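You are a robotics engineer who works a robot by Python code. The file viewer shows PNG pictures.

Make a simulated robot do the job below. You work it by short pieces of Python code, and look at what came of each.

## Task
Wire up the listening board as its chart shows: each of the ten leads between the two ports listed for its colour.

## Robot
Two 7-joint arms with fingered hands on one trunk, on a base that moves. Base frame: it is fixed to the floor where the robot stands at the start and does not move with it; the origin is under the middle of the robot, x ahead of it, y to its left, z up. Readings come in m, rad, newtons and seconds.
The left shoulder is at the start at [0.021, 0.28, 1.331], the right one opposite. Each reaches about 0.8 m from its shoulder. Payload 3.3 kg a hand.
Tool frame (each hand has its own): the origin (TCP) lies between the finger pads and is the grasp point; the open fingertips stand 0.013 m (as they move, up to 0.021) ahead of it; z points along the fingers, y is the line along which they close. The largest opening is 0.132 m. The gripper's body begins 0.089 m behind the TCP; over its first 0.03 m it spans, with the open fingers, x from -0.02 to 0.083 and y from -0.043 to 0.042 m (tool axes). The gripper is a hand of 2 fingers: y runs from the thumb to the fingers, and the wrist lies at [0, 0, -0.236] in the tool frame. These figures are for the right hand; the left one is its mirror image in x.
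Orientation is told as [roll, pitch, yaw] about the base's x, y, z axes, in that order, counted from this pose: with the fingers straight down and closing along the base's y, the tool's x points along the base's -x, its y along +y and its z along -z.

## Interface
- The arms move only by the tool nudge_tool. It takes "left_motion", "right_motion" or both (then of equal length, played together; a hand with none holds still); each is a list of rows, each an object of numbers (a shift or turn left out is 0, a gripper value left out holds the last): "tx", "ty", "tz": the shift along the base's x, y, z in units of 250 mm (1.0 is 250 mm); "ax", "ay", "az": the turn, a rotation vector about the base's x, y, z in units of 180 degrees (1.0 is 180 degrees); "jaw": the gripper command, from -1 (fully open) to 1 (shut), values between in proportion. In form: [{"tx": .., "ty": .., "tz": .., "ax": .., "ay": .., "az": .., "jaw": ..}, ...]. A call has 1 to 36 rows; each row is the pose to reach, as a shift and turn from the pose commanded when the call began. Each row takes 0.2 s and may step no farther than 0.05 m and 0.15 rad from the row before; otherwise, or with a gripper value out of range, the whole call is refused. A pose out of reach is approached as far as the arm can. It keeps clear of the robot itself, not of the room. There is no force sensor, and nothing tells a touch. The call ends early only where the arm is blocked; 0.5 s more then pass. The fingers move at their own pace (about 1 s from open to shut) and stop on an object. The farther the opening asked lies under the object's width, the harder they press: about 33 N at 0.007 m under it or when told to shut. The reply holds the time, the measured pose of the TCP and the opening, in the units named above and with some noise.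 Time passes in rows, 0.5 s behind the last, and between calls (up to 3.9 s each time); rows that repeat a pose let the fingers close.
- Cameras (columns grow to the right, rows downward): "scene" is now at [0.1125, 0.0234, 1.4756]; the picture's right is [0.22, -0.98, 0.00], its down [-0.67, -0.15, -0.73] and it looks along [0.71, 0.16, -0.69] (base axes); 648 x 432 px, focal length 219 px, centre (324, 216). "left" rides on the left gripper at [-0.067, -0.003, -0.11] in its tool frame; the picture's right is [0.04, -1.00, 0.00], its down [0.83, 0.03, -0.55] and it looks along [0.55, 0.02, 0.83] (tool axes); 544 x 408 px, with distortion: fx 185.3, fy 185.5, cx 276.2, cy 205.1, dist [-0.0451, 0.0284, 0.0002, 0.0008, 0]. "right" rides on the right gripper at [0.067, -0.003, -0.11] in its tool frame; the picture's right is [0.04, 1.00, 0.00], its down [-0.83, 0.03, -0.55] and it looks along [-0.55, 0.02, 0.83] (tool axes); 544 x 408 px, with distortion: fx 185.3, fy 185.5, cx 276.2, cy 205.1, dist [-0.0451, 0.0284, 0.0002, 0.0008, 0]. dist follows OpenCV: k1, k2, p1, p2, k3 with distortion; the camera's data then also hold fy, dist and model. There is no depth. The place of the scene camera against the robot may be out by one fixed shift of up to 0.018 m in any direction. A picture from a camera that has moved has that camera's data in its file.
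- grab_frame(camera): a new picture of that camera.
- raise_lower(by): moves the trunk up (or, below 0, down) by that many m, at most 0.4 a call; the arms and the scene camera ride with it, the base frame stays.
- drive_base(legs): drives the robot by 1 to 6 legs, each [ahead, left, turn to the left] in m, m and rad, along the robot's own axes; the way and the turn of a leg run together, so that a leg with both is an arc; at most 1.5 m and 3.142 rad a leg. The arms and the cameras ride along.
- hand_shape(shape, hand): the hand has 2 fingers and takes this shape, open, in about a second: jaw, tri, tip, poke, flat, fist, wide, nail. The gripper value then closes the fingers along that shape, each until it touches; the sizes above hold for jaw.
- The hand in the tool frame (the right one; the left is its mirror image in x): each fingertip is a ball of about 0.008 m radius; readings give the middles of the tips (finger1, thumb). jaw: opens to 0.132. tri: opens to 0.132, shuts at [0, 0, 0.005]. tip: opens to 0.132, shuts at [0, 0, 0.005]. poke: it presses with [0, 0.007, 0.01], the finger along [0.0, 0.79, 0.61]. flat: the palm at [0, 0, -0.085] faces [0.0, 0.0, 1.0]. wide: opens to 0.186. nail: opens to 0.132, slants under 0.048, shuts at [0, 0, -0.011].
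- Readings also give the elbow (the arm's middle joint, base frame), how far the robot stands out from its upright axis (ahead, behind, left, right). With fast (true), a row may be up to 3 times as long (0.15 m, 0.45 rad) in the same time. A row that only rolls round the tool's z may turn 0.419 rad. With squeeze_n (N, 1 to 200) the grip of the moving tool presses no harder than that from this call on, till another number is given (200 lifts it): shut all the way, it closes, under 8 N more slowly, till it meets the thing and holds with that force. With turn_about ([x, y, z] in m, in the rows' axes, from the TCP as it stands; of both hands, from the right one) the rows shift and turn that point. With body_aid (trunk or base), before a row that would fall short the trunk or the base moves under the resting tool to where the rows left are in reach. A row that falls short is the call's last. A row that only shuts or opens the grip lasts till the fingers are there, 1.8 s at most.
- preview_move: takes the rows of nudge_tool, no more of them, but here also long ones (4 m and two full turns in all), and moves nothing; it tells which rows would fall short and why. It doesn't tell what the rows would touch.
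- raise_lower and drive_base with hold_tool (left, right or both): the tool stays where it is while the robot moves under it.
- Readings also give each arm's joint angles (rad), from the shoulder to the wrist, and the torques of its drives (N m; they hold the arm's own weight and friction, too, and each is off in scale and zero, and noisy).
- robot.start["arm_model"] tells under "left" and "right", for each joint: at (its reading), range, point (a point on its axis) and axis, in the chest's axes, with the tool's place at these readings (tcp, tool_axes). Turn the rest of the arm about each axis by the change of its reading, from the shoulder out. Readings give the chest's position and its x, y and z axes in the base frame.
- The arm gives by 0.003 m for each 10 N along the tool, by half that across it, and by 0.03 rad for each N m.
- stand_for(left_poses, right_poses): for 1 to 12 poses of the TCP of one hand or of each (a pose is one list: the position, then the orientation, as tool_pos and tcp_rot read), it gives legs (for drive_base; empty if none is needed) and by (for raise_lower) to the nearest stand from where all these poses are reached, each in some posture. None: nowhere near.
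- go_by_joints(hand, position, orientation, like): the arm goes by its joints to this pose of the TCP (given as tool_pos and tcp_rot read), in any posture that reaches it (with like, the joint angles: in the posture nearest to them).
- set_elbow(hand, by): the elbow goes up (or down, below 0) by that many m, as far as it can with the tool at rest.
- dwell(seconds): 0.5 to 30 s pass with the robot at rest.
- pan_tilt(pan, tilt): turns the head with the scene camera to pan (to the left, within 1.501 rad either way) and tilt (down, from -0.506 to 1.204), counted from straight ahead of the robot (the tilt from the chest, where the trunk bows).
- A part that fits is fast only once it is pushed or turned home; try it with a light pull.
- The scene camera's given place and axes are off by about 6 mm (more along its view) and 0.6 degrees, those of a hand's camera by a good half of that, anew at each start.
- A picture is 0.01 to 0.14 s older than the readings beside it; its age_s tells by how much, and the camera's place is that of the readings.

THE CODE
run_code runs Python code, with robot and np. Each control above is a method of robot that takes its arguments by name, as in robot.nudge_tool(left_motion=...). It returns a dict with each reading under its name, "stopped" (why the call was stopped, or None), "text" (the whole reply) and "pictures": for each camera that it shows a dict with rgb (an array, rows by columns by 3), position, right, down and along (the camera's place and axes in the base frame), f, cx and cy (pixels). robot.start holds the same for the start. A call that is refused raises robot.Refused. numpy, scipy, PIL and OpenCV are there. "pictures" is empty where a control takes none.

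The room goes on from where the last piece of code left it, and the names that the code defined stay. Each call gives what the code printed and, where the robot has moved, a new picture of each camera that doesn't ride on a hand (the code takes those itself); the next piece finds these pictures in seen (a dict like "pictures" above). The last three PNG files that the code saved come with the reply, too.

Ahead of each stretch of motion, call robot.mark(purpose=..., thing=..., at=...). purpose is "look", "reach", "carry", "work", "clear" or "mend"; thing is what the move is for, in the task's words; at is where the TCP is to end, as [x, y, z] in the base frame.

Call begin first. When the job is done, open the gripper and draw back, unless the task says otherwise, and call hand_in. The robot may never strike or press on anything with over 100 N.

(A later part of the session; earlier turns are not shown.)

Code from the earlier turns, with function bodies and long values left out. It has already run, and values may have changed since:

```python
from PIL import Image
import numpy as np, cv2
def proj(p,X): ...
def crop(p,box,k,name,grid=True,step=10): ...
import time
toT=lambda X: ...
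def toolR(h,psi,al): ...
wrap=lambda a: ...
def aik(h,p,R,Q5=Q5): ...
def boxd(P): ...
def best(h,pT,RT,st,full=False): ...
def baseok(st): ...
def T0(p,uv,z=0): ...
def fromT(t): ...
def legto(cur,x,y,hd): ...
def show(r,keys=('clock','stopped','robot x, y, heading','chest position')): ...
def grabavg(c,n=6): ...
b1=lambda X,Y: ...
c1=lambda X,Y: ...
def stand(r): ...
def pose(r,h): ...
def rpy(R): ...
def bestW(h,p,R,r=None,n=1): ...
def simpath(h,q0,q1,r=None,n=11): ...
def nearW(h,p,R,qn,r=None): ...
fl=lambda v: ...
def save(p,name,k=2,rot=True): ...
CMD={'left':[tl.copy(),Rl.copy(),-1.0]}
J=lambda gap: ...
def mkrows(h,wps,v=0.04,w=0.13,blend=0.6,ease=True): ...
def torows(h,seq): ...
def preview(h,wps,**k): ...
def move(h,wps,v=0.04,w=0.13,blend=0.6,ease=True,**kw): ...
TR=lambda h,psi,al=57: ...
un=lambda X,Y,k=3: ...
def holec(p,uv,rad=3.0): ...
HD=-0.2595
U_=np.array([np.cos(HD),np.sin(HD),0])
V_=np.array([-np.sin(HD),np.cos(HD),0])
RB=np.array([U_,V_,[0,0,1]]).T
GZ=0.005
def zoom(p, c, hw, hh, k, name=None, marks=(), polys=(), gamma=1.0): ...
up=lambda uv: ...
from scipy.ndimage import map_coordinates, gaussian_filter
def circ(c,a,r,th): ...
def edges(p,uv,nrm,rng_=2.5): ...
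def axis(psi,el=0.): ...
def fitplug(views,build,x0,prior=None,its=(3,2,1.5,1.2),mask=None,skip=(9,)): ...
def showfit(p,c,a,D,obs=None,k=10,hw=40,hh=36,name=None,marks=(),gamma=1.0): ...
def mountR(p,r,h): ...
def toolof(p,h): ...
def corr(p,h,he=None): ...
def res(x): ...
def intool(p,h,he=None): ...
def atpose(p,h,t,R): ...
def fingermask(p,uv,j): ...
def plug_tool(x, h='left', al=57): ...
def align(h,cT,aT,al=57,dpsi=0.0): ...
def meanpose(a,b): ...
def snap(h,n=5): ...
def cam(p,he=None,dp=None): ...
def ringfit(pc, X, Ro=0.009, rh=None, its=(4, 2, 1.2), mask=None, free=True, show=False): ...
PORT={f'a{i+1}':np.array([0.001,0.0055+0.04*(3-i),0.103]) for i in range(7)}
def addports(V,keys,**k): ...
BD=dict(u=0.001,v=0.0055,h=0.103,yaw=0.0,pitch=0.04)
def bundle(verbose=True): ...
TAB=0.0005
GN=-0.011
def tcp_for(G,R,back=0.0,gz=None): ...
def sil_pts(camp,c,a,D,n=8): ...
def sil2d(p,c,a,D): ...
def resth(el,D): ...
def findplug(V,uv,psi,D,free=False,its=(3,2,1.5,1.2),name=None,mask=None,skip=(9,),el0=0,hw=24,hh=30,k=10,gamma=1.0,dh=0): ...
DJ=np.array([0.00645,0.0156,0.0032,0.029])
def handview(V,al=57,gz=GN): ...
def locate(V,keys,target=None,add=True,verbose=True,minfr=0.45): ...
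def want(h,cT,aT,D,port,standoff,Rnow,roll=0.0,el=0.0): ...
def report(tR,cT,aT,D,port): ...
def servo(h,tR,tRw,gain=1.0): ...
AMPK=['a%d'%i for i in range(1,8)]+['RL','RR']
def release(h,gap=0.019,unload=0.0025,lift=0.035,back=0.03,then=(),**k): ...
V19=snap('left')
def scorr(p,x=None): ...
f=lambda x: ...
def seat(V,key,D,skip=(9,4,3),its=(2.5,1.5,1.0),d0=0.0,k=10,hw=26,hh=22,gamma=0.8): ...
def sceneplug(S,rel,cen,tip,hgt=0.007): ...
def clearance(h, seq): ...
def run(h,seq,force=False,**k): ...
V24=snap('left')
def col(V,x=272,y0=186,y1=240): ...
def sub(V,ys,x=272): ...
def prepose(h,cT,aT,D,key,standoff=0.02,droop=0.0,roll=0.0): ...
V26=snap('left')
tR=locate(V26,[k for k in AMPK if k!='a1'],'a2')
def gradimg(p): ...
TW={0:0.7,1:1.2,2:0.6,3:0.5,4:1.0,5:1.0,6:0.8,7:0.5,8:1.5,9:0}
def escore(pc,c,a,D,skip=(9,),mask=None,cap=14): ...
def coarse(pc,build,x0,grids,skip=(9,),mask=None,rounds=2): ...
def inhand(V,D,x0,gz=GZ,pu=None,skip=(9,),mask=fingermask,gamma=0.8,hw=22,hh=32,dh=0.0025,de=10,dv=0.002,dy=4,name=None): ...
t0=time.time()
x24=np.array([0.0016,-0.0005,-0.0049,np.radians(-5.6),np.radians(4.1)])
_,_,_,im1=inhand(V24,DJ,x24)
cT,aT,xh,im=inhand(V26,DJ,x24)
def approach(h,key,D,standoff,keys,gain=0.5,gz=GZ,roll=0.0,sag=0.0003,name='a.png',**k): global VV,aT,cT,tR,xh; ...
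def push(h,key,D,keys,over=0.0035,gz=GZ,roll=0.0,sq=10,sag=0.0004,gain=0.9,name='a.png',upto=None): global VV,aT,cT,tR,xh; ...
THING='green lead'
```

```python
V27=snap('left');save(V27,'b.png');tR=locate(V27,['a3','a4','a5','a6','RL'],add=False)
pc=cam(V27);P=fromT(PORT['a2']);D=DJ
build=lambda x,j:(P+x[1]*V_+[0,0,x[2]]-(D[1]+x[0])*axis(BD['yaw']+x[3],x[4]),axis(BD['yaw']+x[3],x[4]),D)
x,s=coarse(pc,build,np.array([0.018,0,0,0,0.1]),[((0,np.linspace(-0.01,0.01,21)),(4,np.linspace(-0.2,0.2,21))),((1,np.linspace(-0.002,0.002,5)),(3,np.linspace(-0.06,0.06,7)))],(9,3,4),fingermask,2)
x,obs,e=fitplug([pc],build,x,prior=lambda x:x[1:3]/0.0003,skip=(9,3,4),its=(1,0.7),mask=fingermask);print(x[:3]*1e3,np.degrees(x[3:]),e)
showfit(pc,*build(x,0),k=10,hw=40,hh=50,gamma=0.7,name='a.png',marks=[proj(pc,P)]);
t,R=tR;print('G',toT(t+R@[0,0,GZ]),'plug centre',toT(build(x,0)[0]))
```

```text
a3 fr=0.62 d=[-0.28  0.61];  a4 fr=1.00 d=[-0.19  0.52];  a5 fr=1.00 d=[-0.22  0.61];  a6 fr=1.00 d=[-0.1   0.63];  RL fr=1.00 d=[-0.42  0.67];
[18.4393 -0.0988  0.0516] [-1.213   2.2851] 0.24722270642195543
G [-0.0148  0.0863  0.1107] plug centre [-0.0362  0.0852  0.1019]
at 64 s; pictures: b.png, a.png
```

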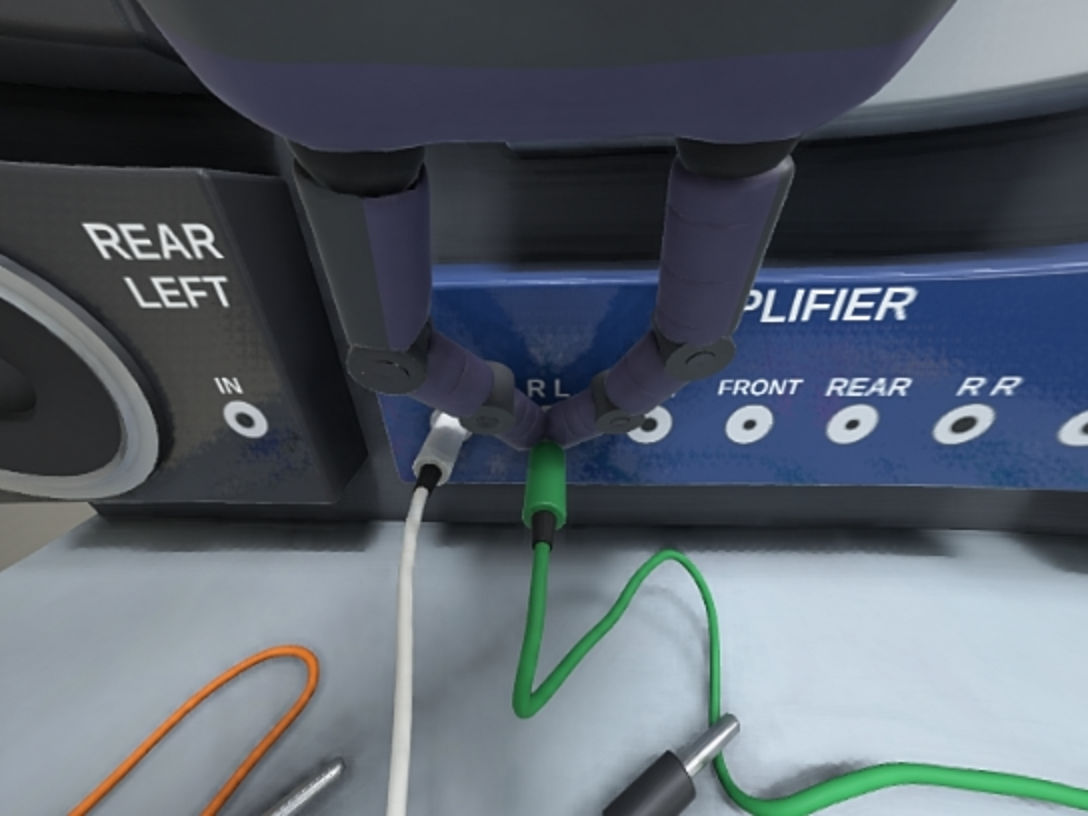

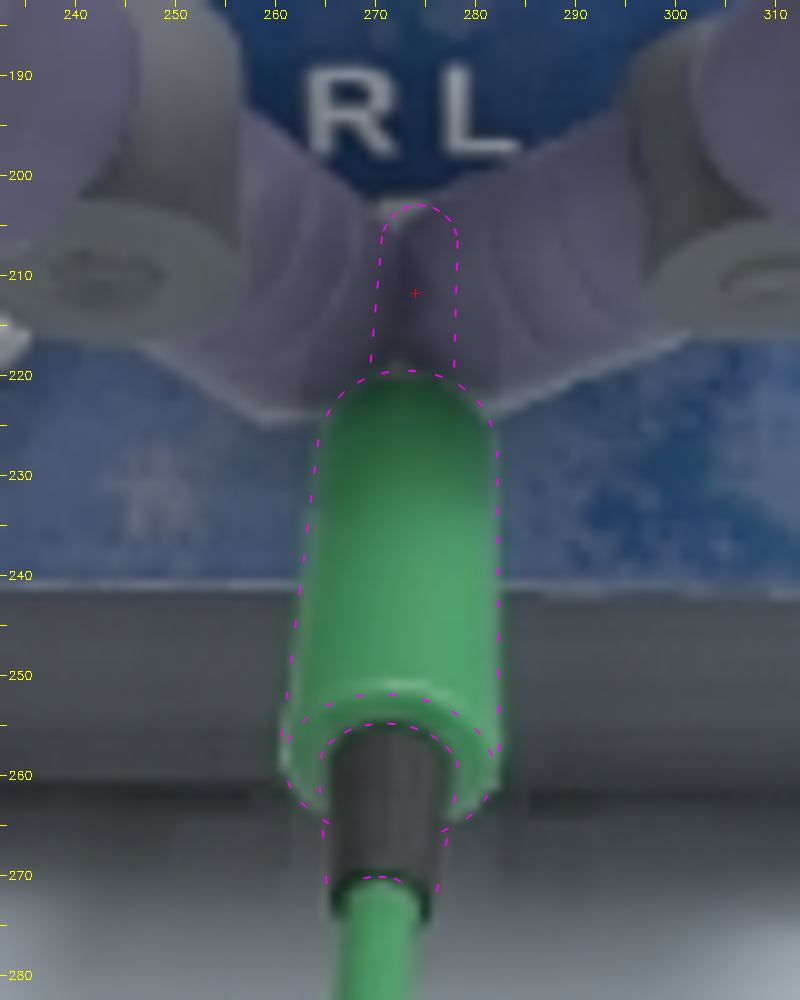

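```python
cW=build(x,0)[0];gap0=x[0];n=axis(BD['yaw'])
Rn_=toolR('left',HD+BD['yaw'],np.radians(62));err=tR[0]-CMD['left'][0]
pg=cW-0.002*n+np.array([0,0,0.0008])-Rn_[:,2]*GZ-0.6*err
robot.mark(purpose='mend',thing='green lead',at=fl(pg))
p0,R0g,_=CMD['left']
r=run('left',[(p0,R0g,J(0.0185))]+[((p0*(1-s)+pg*s)+np.array([0,0,0.002*np.sin(np.pi*s)]),Rn_,J(0.0185)) for s in(0.3,0.7,1.0)],squeeze_n=15)
V28=snap('left');tR=locate(V28,['a3','a4','a5','a6','RL'],add=False)
cT,aT,xh,im=inhand(V28,DJ,(0.002,0,-0.001,-0.02,0.12),skip=(9,3,4),hw=40,name='a.png');report(tR,cT,aT,DJ,PORT['a2'])
```

```text
t=65.8 rows=4 T=[-0.0402  0.0847  0.1074] err(mm)=[1.  0.7 0.3] rot=[ 0.008 -0.     0.004] gap=0.0191 q=[0.524, 1.798, -1.018, 1.881, -0.712, -0.339, 0.841]
  a3 fr=0.45 d=[-0.14  0.62];  a5 fr=1.00 d=[-0.05  0.62];  a6 fr=1.00 d=[-0.03  0.58];  RL fr=1.00 d=[-0.52  0.83];
in hand: c(mm) [ 3.68 -0.92 -0.79] yaw,el [-0.35  7.42] rms 0.17 score 39.3
tip-port mm (u,v,h) [12.24  0.05 -0.27] yaw,el [-0.08  2.27] tilt 62.1
at 66 s; pictures: scene, a.png
```

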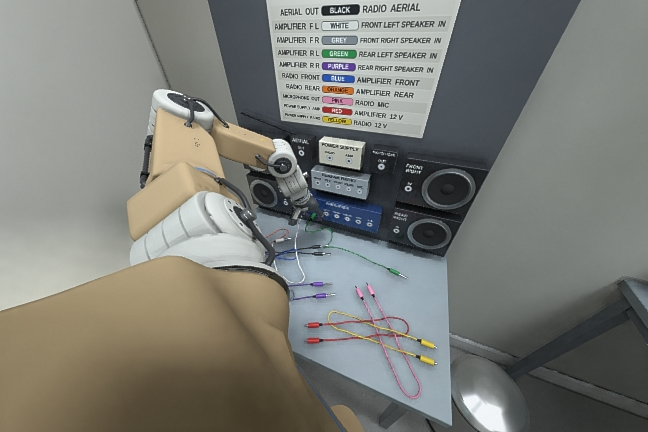

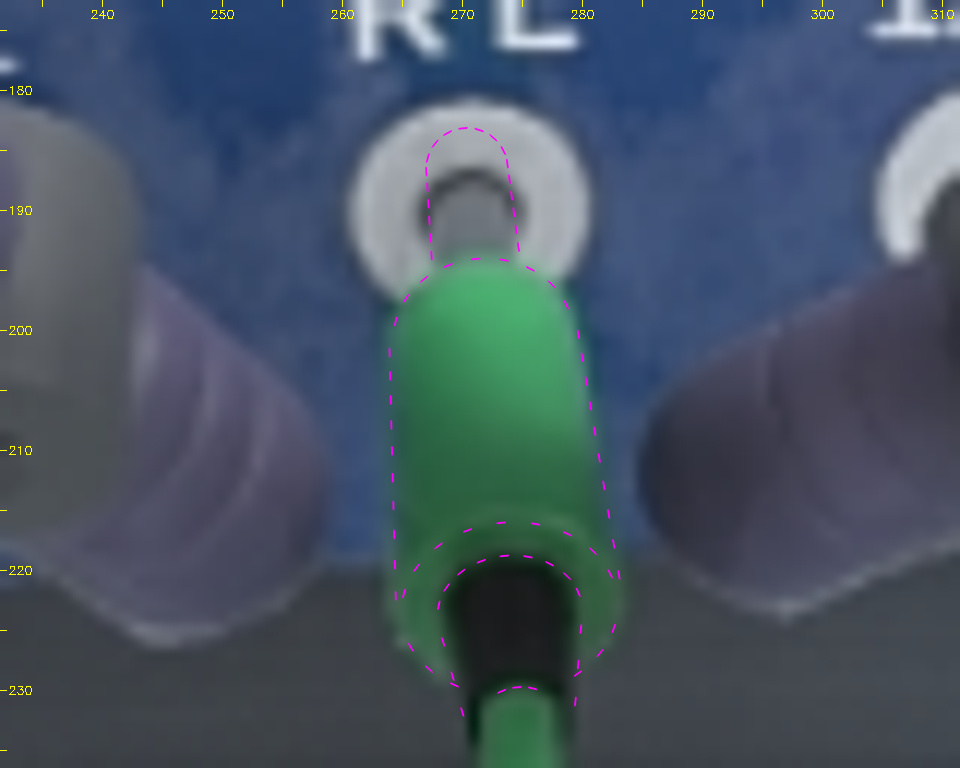

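```python
def seatfit(h,key,D,keys,gz=GZ,name='a.png',g0=0.0,span=0.02):
    global tR,VV
    VV=snap(h);tR=locate(VV,keys,None,add=False)
    pc=cam(VV);P=fromT(PORT[key]);build=lambda x,j:(P+x[1]*V_+[0,0,x[2]]-(D[1]+x[0])*axis(BD['yaw']+x[3],x[4]),axis(BD['yaw']+x[3],x[4]),D)
    x,s=coarse(pc,build,np.array([g0,0,0,0,0]),[((0,np.arange(-0.002,span,0.0005)),(4,np.linspace(-0.02,0.06,5)))],(9,3,4),fingermask,1)
    x,obs,e=fitplug([pc],build,x,prior=lambda x:np.r_[x[1:3]/0.0001,x[3:5]/0.007],skip=(9,3,4),its=(0.8,0.7),mask=fingermask)
    c,a,_=build(x,0);t,R=tR;Rn=toolR(h,HD,np.radians(57));ch=RB.T@Rn@(R.T@(c-t)-[0,0,gz])
    print('seat gap mm',round(x[0]*1e3,2),'yaw,el',np.degrees(x[3:]).round(1),'rms',round(e,2),'centre in hand',(ch*1e3).round(1),'actual-cmd',(RB.T@(t-CMD[h][0])*1e3).round(2))
    showfit(pc,c,a,D,k=12,hw=30,hh=32,gamma=0.7,name=name);return x[0]
p0,R0g,_=CMD['left'];p0=p0-0.0006*V_
robot.mark(purpose='work',thing='green lead',at=fl(p0+0.022*n))
r=run('left',[(p0,R0g,J(0.0185)),(p0,R0g,1.0),(p0,R0g,1.0)]+[(p0+d*n+np.array([0,0,min(d/6,0.001)]),R0g,1.0) for d in(0.003,0.007,0.011,0.015,0.019,0.022)],squeeze_n=15);print(r['left_joint torques'])
seatfit('left','a2',DJ,['a3','a4','a5','a6','RL'])
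```

```text
t=68.7 rows=9 T=[-0.0221  0.0859  0.1062] err(mm)=[-3.   2.3 -1.9] rot=[0.006 0.007 0.002] gap=0.0092 q=[0.529, 1.744, -0.967, 1.775, -0.759, -0.295, 0.784]
[7.14, 12.45, 8.25, -2.5, 2.25, -1.62, 0.02]
  a4 fr=1.00 d=[-0.16  0.13];  a5 fr=1.00 d=[-0.26  0.17];  a6 fr=1.00 d=[-0.26  0.21];  RL fr=1.00 d=[0.32 0.23];
seat gap mm 1.99 yaw,el [0.3 0.1] rms 0.18 centre in hand [-0.1 -1.   1.5] actual-cmd [-2.97  1.9  -2.03]
at 69 s; pictures: scene, a.png
```

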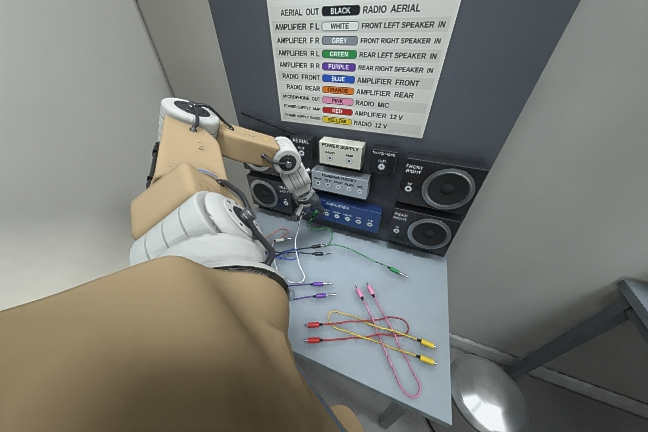

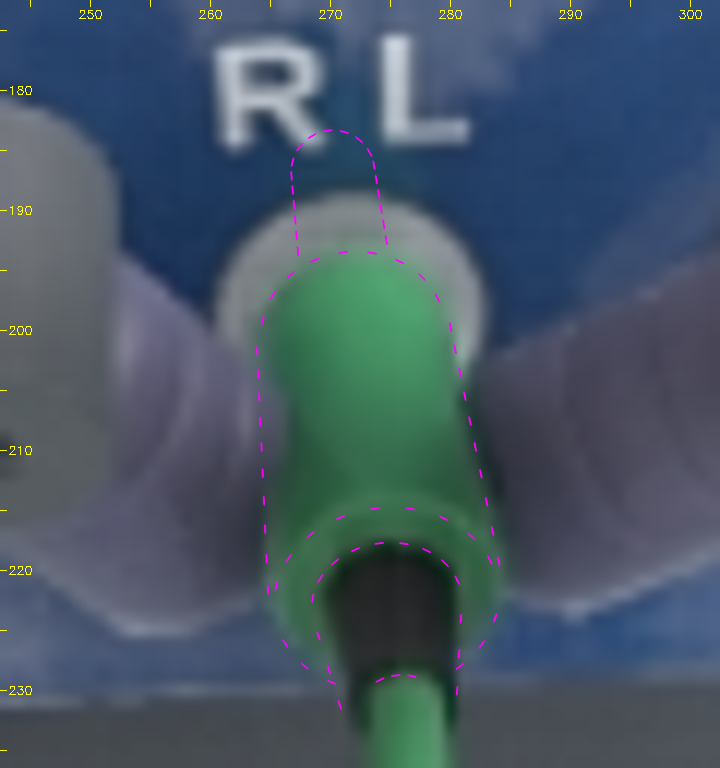

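```python
p0,R0g,_=CMD['left']
r=run('left',[(p0+d*n+np.array([0,0,0.0017])-0.0006*V_,R0g,1.0) for d in(0.001,0.003,0.0055)],squeeze_n=25);print(r['left_joint torques'])
seatfit('left','a2',DJ,['a3','a4','a5','a6','RL'])
```

```text
t=73.6 rows=3 T=[-0.0185  0.0852  0.1072] err(mm)=[-4.9  2.1 -2.6] rot=[0.009 0.01  0.001] gap=0.0093 q=[0.532, 1.728, -0.949, 1.754, -0.785, -0.29, 0.773]
[9.52, 13.36, 10.73, -3.23, 3.57, -2.24, 0.02]
  a4 fr=1.00 d=[-0.03  1.26];  a5 fr=1.00 d=[0.14 1.35];  a6 fr=1.00 d=[0.37 1.35];  RL fr=1.00 d=[-1.06  1.33];
seat gap mm -1.76 yaw,el [0.7 0.2] rms 0.2 centre in hand [ 0.5 -1.1  1.2] actual-cmd [-5.27  2.39 -3.32]
at 74 s; pictures: scene, a.png
```

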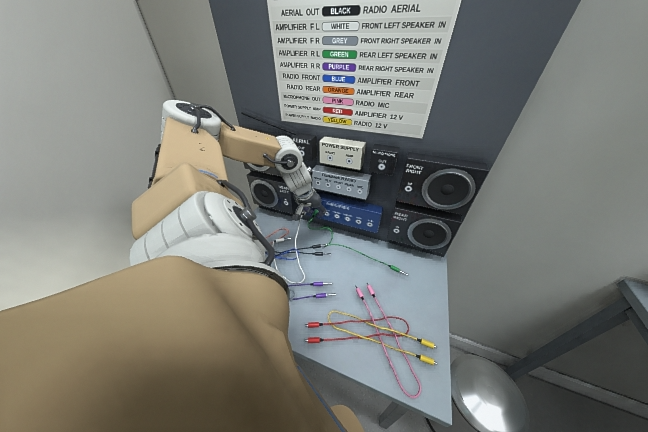

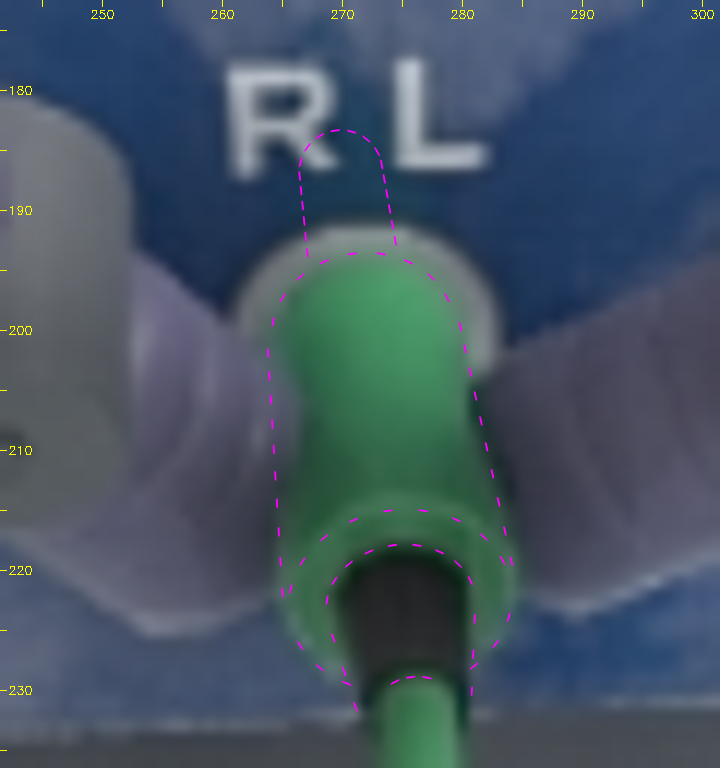

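```python
robot.mark(purpose='clear',thing='green lead',at=fl(fromT((-0.1,0.0,0.15))))
CMD['left'][0]=CMD['left'][0]
r=release('left',gap=0.0185,unload=0.004,then=[(fromT((-0.10,-0.02,0.15)),TR('left',-15,60),None)])
r=robot.hand_shape(shape='nail',hand='left');LAST=r;CMD['left'][2]=-1.0
V29=snap('left');save(V29,'a.png',3)
S5=scorr(grabavg('scene'));crop(S5,(320,235,430,305),10,'b.png')
```

```text
t=76.7 rows=10 T=[-0.0994 -0.0185  0.1501] err(mm)=[0.6 1.5 0.1] rot=[ 0.006 -0.002  0.004] gap=0.0189 q=[0.616, 1.77, -0.857, 2.264, -0.962, -0.475, 0.923]
at 78 s; pictures: scene, a.png, b.png
```

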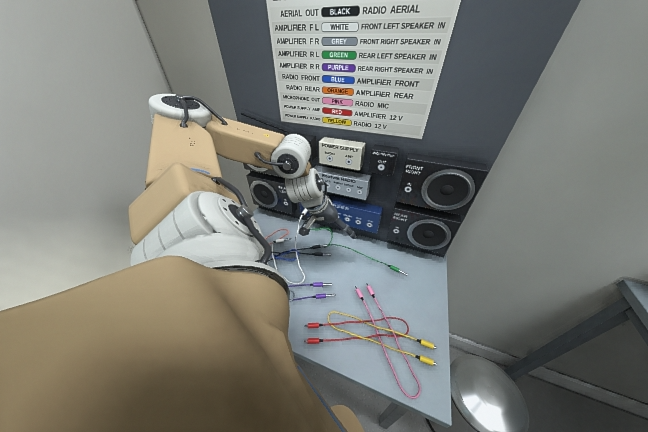

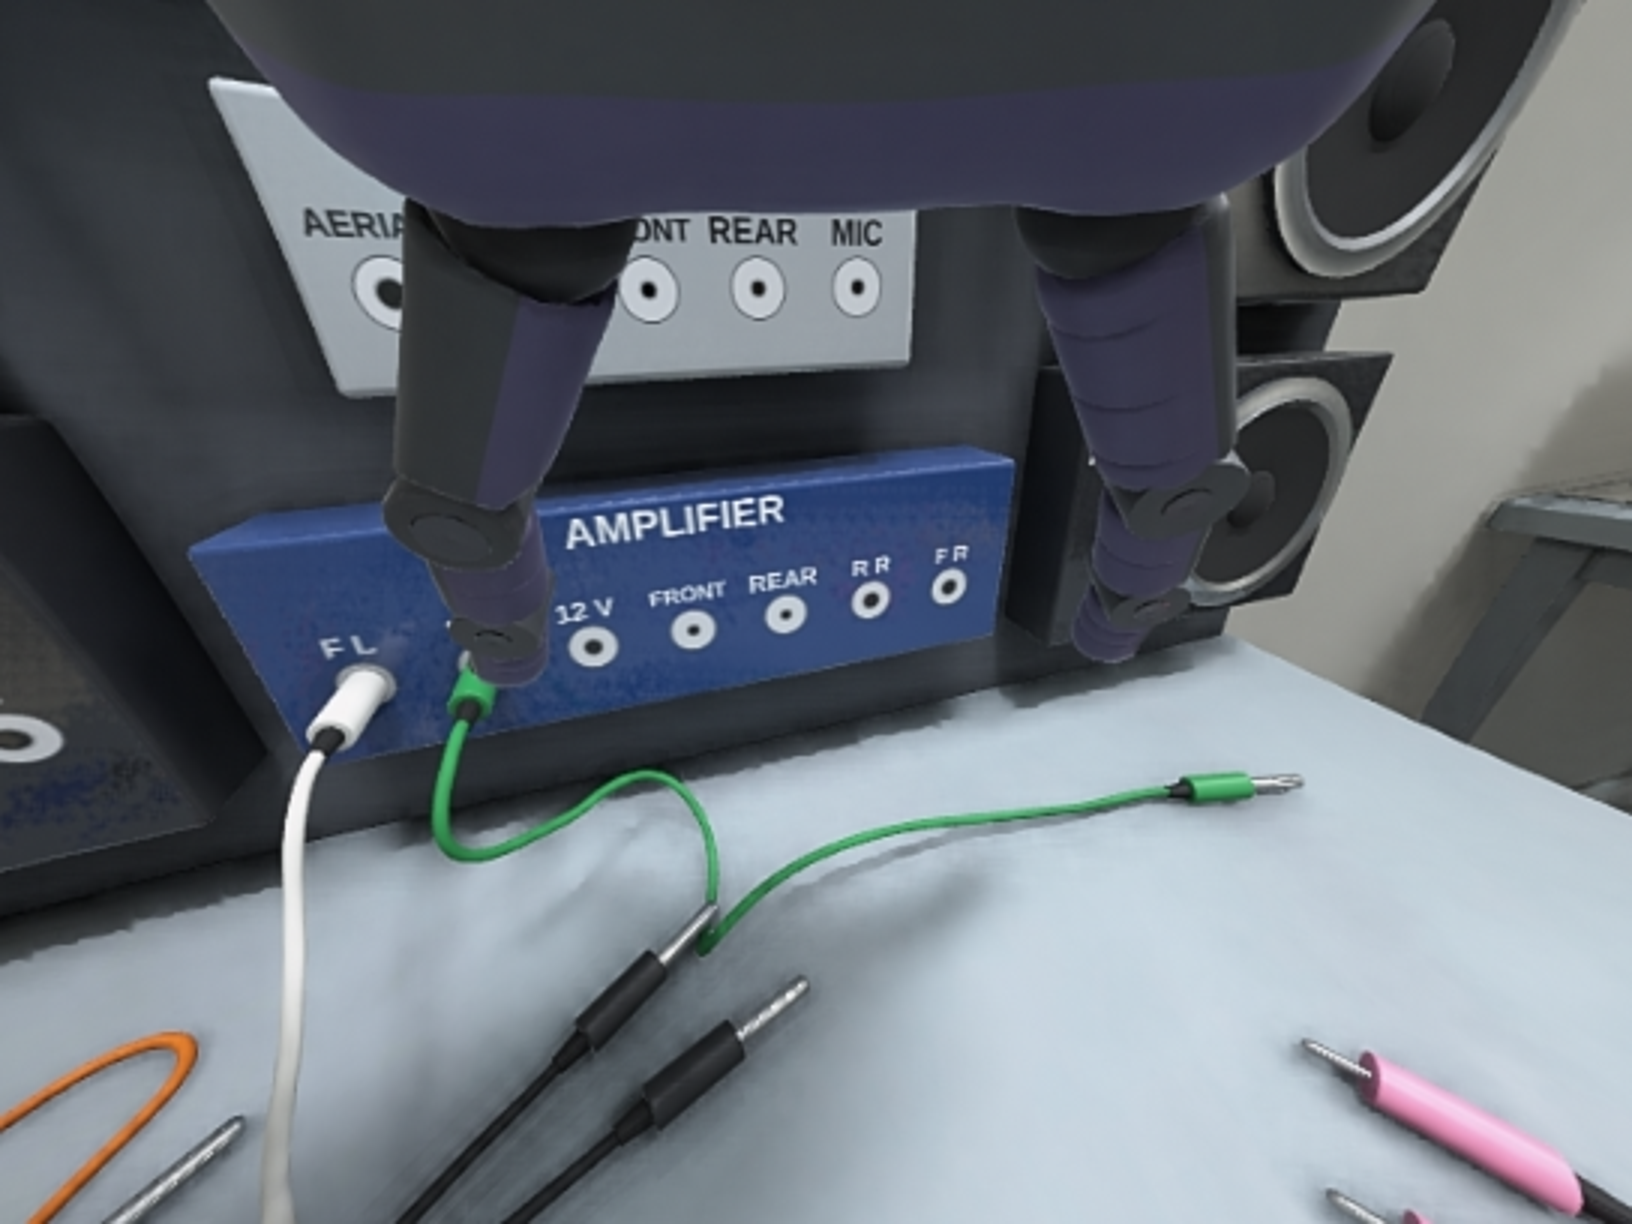

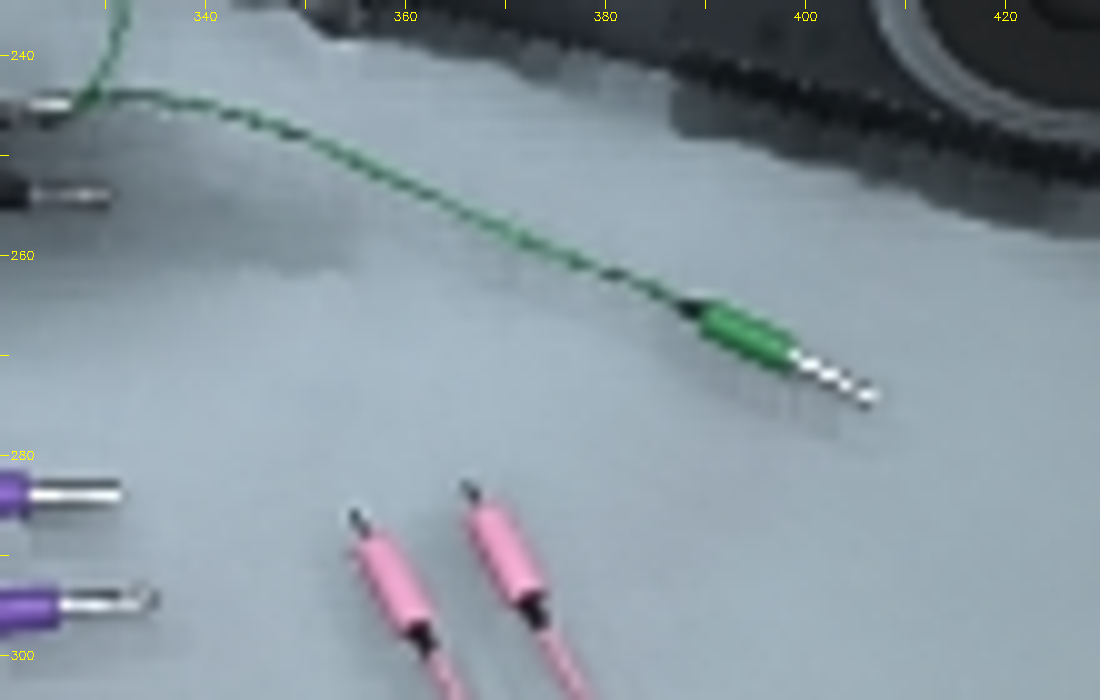

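```python
for k,v in zip(['r1','r2','r3','r4','r5'],[0.077,0.041,0.005,-0.031,-0.067]):PORT[k]=np.array([BD['u']-BD['yaw']*v,v,0.2275])
RADK=['r1','r2','r3','r4','r5']
tR=locate(V29,['a3','a4','a5','a6','a7','r3','r4','r5'])
tR=locate(V19,['a6','a7','RL','RR','r1','r2','r3'])
c,ps=sceneplug(S5,(388.4,265.3),(394,268.3),(406.5,274.3))
c,ps,el,im=findplug(V29,(405.5,262),ps,DJ,skip=(9,),its=(2,1.2,1),name='a.png',hw=40,hh=20)
psh=max(ps,-97);Rg=TR('left',psh,57);G=c+[0,0,0.003]
robot.mark(purpose='reach',thing='green lead',at=fl(tcp_for(G,Rg,gz=GN)))
wps=[(fromT((-0.10,-0.13,0.09)),TR('left',-60,57),J(0.021)),(tcp_for(G+[0,0,0.012],Rg,0.008,gz=GN),Rg,None)]
print(clearance('left',mkrows('left',wps)))
r=move('left',wps,squeeze_n=5);print(r['left_fingertips'])
V30=snap('left');uv=up(proj(cam(V30),fromT(c)))
c,ps,el,im=findplug(V30,uv,ps,DJ,its=(3,2,1.2),name='b.png',hw=60,hh=40)
```

```text
a3 fr=1.00 d=[-0.25  0.4 ];  a4 fr=1.00 d=[-0.31  0.38];  a5 fr=1.00 d=[-0.48  0.37];  a6 fr=1.00 d=[-0.44  0.44];  a7 fr=1.00 d=[-0.73  0.48];  r3 fr=1.00 d=[0.09 0.21];  r4 fr=1.00 d=[-0.03  0.15];  r5 fr=1.00 d=[0.13 0.14];
  a6 fr=1.00 d=[-0.78 -0.29];  a7 fr=1.00 d=[-0.91 -0.39];  RL fr=1.00 d=[-0.08 -0.02];  RR fr=1.00 d=[-1.2  -0.24];  r1 fr=0.60 d=[-0.24 -0.59];  r2 fr=0.57 d=[-0.27 -0.62];  r3 fr=0.62 d=[-0.25 -0.47];
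scene plug [-0.0731 -0.2313  0.007 ] -102.5 len 0.0626
plug [-0.0727 -0.2315] psi,el [-101.9    0.1] [] rms 0.56
(np.float64(-0.05722210402137685), np.float64(0.048903214738208134), np.float64(-0.057792343748020995))
t=80.7 rows=13 T=[-0.0715 -0.2317  0.0198] err(mm)=[1.4 1.5 0.3] rot=[-0.004 -0.003  0.001] gap=0.0212 q=[0.967, 0.923, -1.108, 1.03, -1.011, 0.211, -1.012]
[[0.0, 0.0175, -0.0108], [-0.0003, -0.0185, -0.0108]]
plug [-0.0715 -0.2317] psi,el [-102.6    0.1] [] rms 0.27
at 81 s; pictures: scene, a.png, b.png
```

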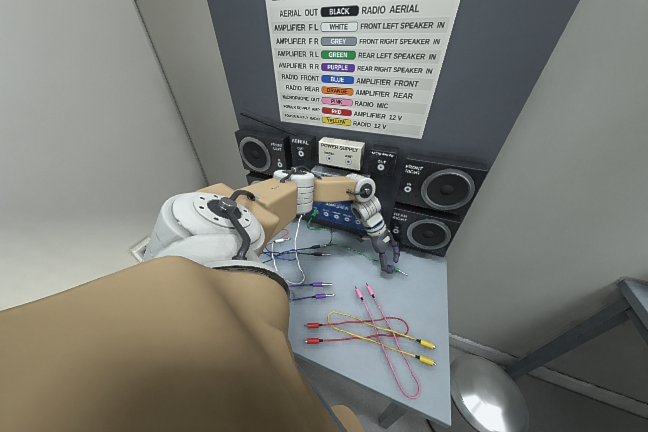

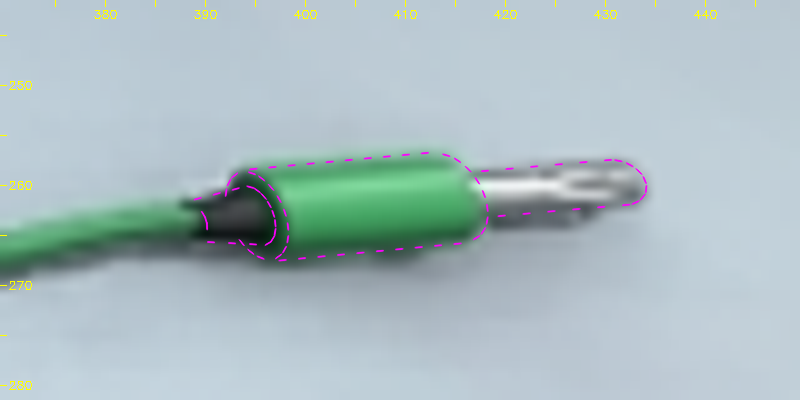

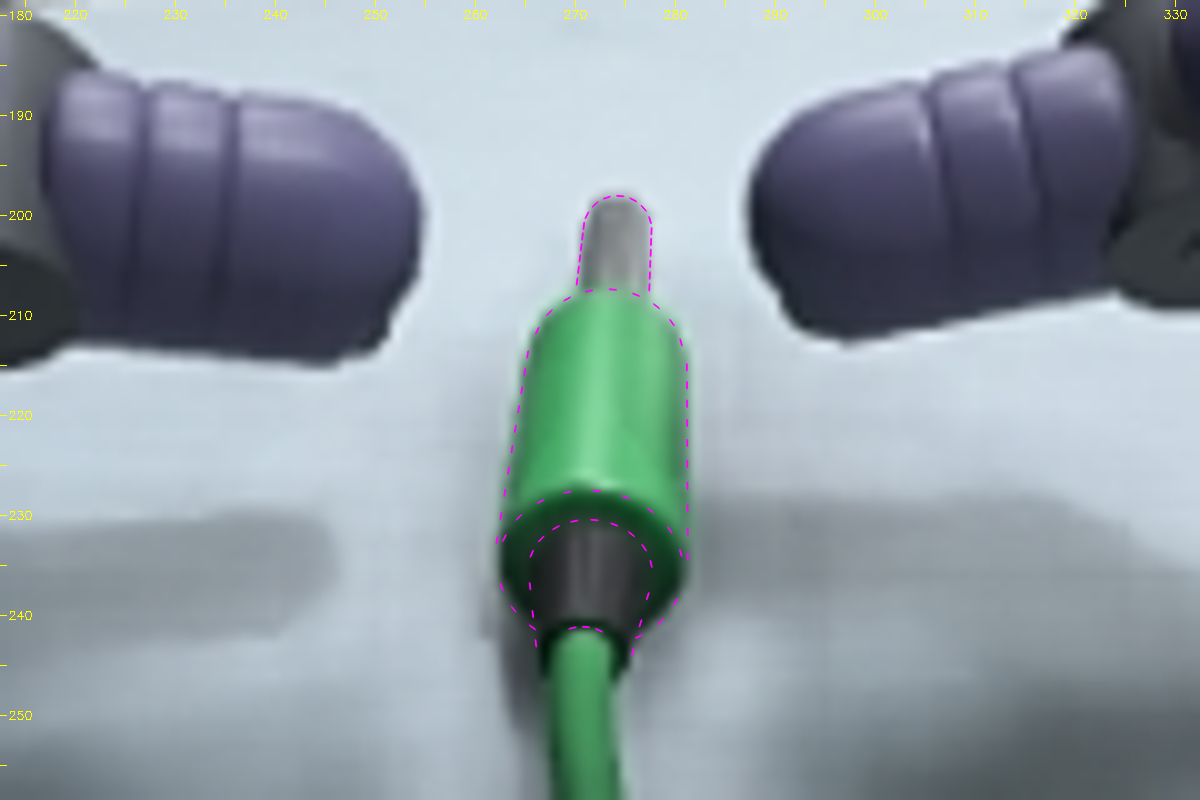

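```python
def grasp(h,V,c,ps,el,R,gz=GN,hG=0.009,back=0.002,sq=5,gain=0.7,wait=2):
    a=RB.T@axis(np.radians(ps),np.radians(el));G=c-back*a;G[2]=hG+(G[2]-TAB-0.00645)*0.0
    err=V['tool'][0]-CMD[h][0];err[2]=0;pg=tcp_for(G,R,gz=gz)-gain*err;j=CMD[h][2];p0=CMD[h][0]
    mid=pg+np.array([0,0,0.007])
    seq=mkrows(h,[(mid,R,None,0.009)],ease=False)+[(pg+[0,0,0.002],R,j),(pg,R,j),(pg,R,j)]+[(pg,R,1.0)]*wait
    return run(h,seq,squeeze_n=sq)
r=grasp('left',V30,c,ps,el,Rg);print(r['left_joint torques'],r['left_fingertips'])
V31=snap('left');cT,aT,xh,im=inhand(V31,DJ,(0.002,0,-0.003,np.radians(-5),0),gz=GN,hw=36,name='a.png')
```

```text
t=82.7 rows=7 T=[-0.0717 -0.2366  0.0003] err(mm)=[1.2 0.4 0.5] rot=[-0.005 -0.004  0.004] gap=0.0112 q=[0.953, 0.876, -1.131, 0.955, -0.972, 0.225, -1.045]
[10.31, 5.29, 3.62, 1.05, 0.4, -0.04, 0.07] [[-0.0002, 0.0131, -0.0111], [-0.0001, -0.0136, -0.012]]
in hand: c(mm) [ 3.75  0.59 -3.57] yaw,el [-5.13  0.64] rms 0.26 score 58.6
at 83 s; pictures: scene, a.png
```

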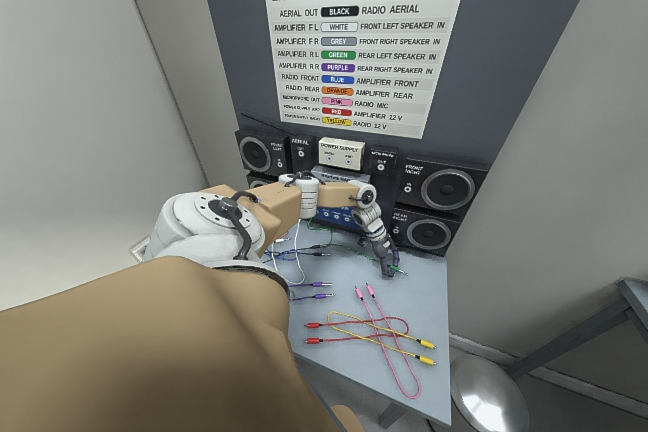

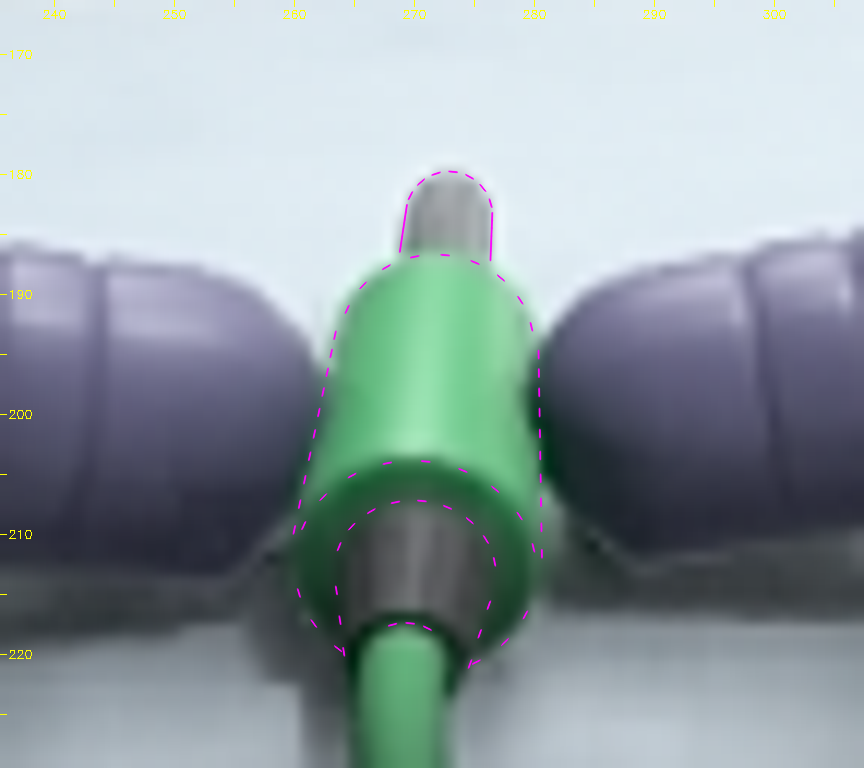

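```python
pp,Rp=prepose('left',cT,aT,DJ,'RL',0.02,droop=4)
robot.mark(purpose='carry',thing='green lead',at=fl(pp+0.05*U_))
p0=CMD['left'][0]
r=move('left',[(p0+[0,0,0.016]-0.003*U_,None,None,0.008),(fromT((-0.10,-0.15,0.07)),TR('left',-75,58),None),(fromT((-0.10,0.04,0.135)),TR('left',-25,60),None),(fromT((-0.09,0.17,0.13)),Rp,None),(pp,Rp,None,0.025)],v=0.04,w=0.135)
V32=snap('left');save(V32,'b.png',3)
cT,aT,xh,im=inhand(V32,DJ,xh+[0,0,0,0,0.07],gz=GN,pu=(0.003,0.001),name='a.png')
tR=locate(V32,['RL','a3','a4','a5'],'RL');report(tR,cT,aT,DJ,PORT['RL'])
```

```text
t=87.1 rows=20 T=[-0.0666  0.2159  0.0979] err(mm)=[ 0.3  2.7 -1.5] rot=[ 0.     0.001 -0.002] gap=0.0082 q=[0.518, 1.99, -1.47, 1.751, -0.227, -0.117, 0.735]
in hand: c(mm) [ 1.75  1.64 -3.82] yaw,el [-0.12  8.21] rms 0.2 score 40.3
  RL fr=0.97 d=[ 0.34 -0.15];  a3 fr=1.00 d=[ 0.64 -0.08];  a4 fr=1.00 d=[ 0.67 -0.01];
tip-port mm (u,v,h) [-22.13   6.39   1.1 ] yaw,el [4.94 3.49] tilt 61.7
at 87 s; pictures: scene, b.png, a.png
```

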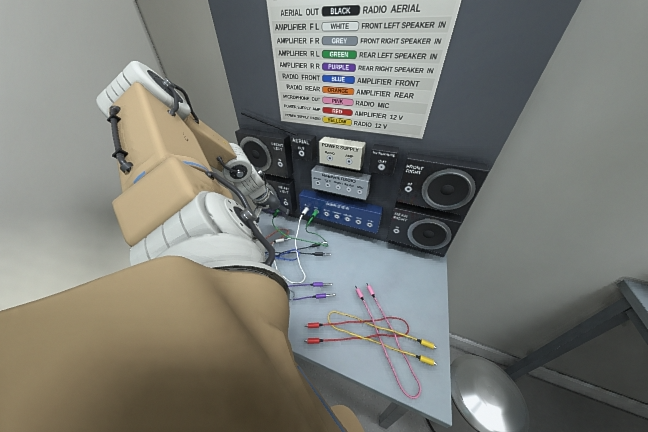

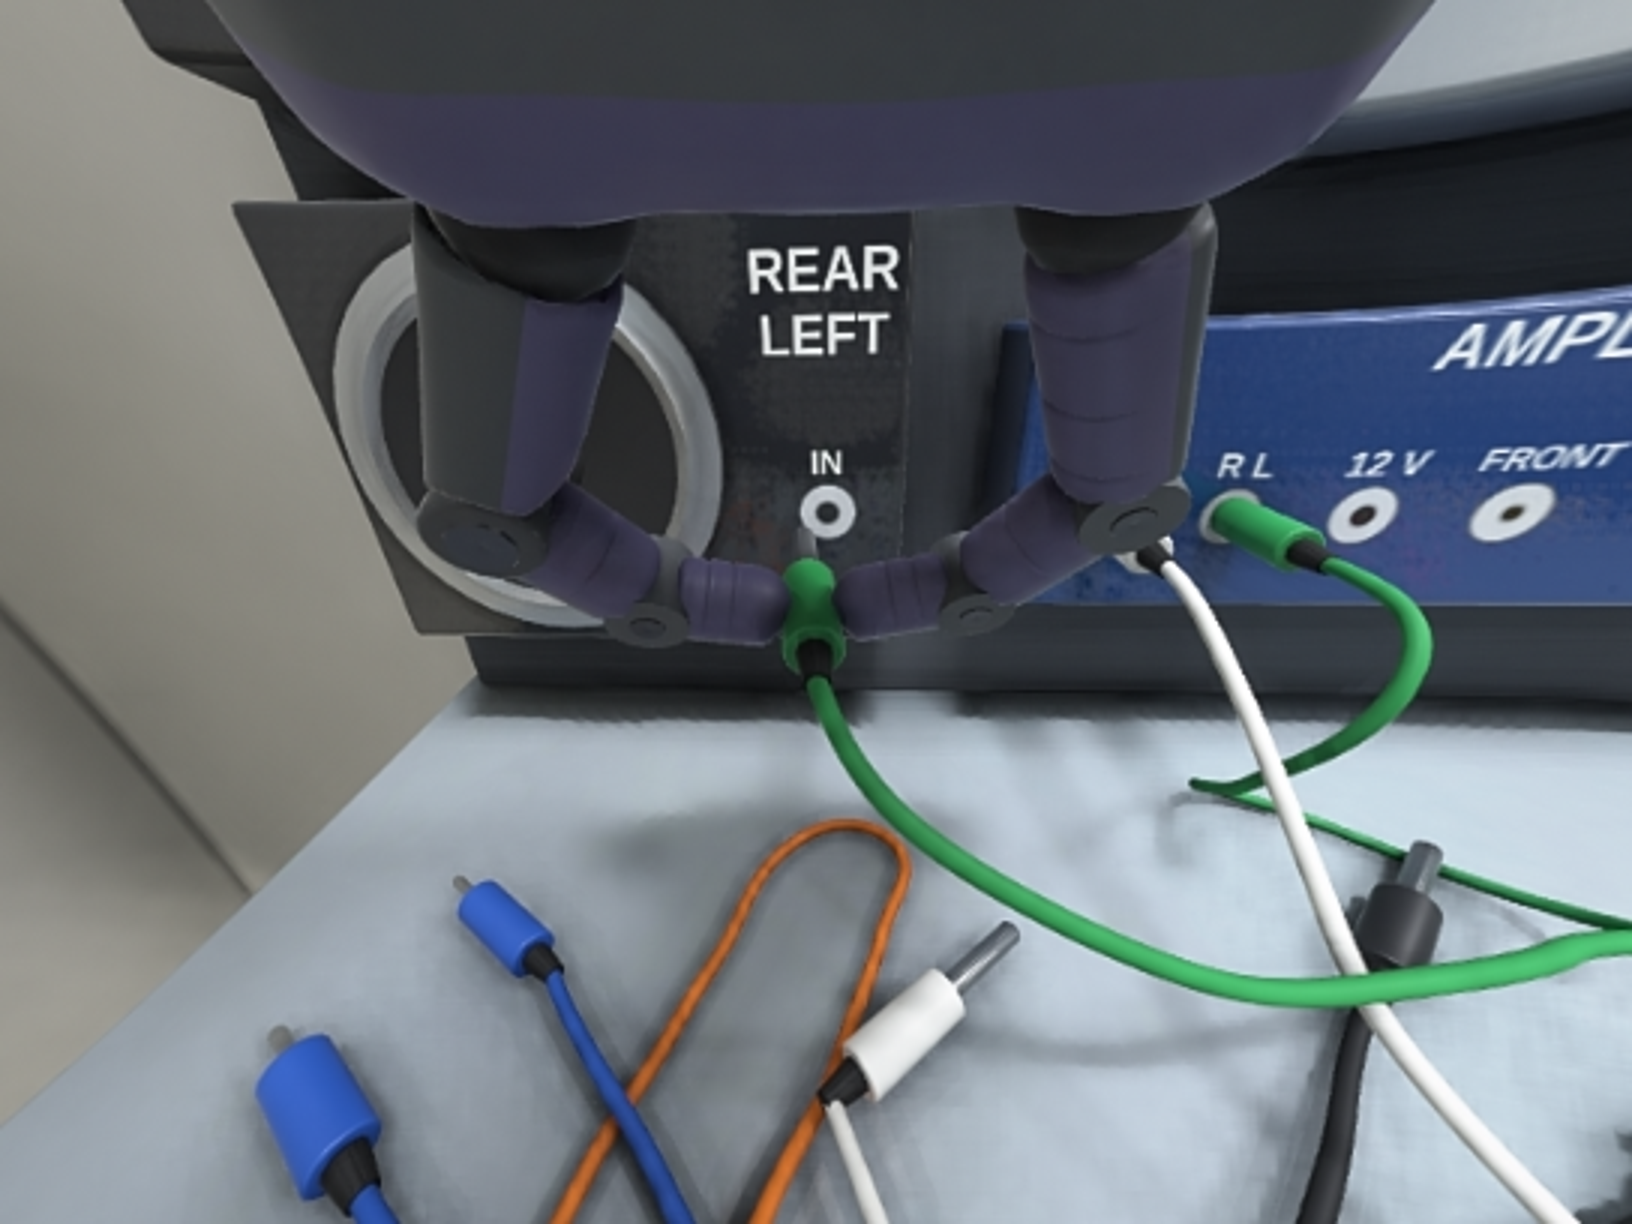

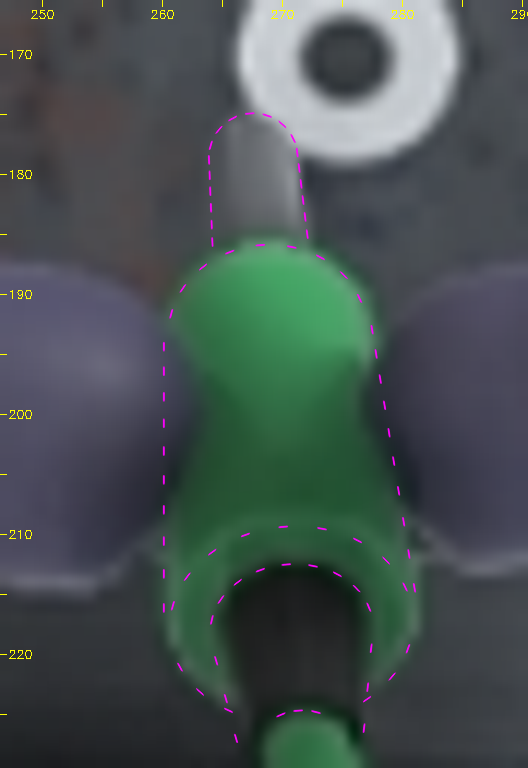

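```python
approach('left','RL',DJ,0.004,['RL','a3','a4'],gz=GN,sag=0.0003,squeeze_n=9)
```

```text
t=90.1 rows=3 T=[-0.0489  0.2126  0.0999] err(mm)=[ 0.5  1.4 -0.4] rot=[-0.001  0.002  0.006] gap=0.0073 q=[0.487, 1.943, -1.36, 1.613, -0.33, 0.044, 0.651]
in hand: c(mm) [ 1.3   1.57 -3.33] yaw,el [ 1.3  11.71] rms 0.14 score 31.3
  RL fr=0.75 d=[0.43 0.01];  a3 fr=1.00 d=[0.62 0.04];  a4 fr=1.00 d=[0.66 0.07];
tip-port mm (u,v,h) [-3.66  1.69  3.35] yaw,el [1.74 3.44] tilt 65.3
actual-cmd [ 0.97  1.48 -0.94]
at 90 s; pictures: scene, a.png
```

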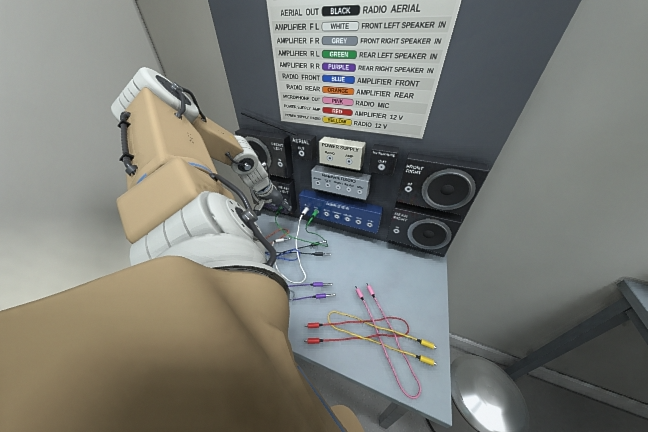

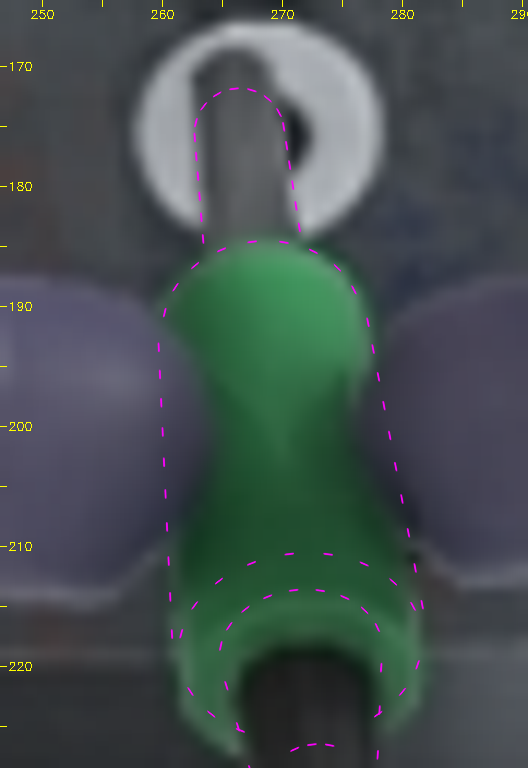

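```python
VV=snap('left');cT,aT,xh,im=inhand(VV,DJ,xh+[0,0,-0.0005,0,0.13],gz=GN,pu=(0.002,0.001),name='a.png',hh=38)
tR=locate(VV,['RL','a3','a4'],'RL');report(tR,cT,aT,DJ,PORT['RL']);save(VV,'b.png')
```

```text
in hand: c(mm) [ 1.95  1.5  -4.91] yaw,el [ 1.83 18.8 ] rms 0.26 score 44.0
  RL fr=0.70 d=[ 0.33 -0.03];  a3 fr=1.00 d=[0.53 0.04];  a4 fr=1.00 d=[0.55 0.09];
tip-port mm (u,v,h) [-3.99  2.11  7.24] yaw,el [ 2.25 10.56] tilt 65.2
at 92 s; pictures: a.png, b.png
```

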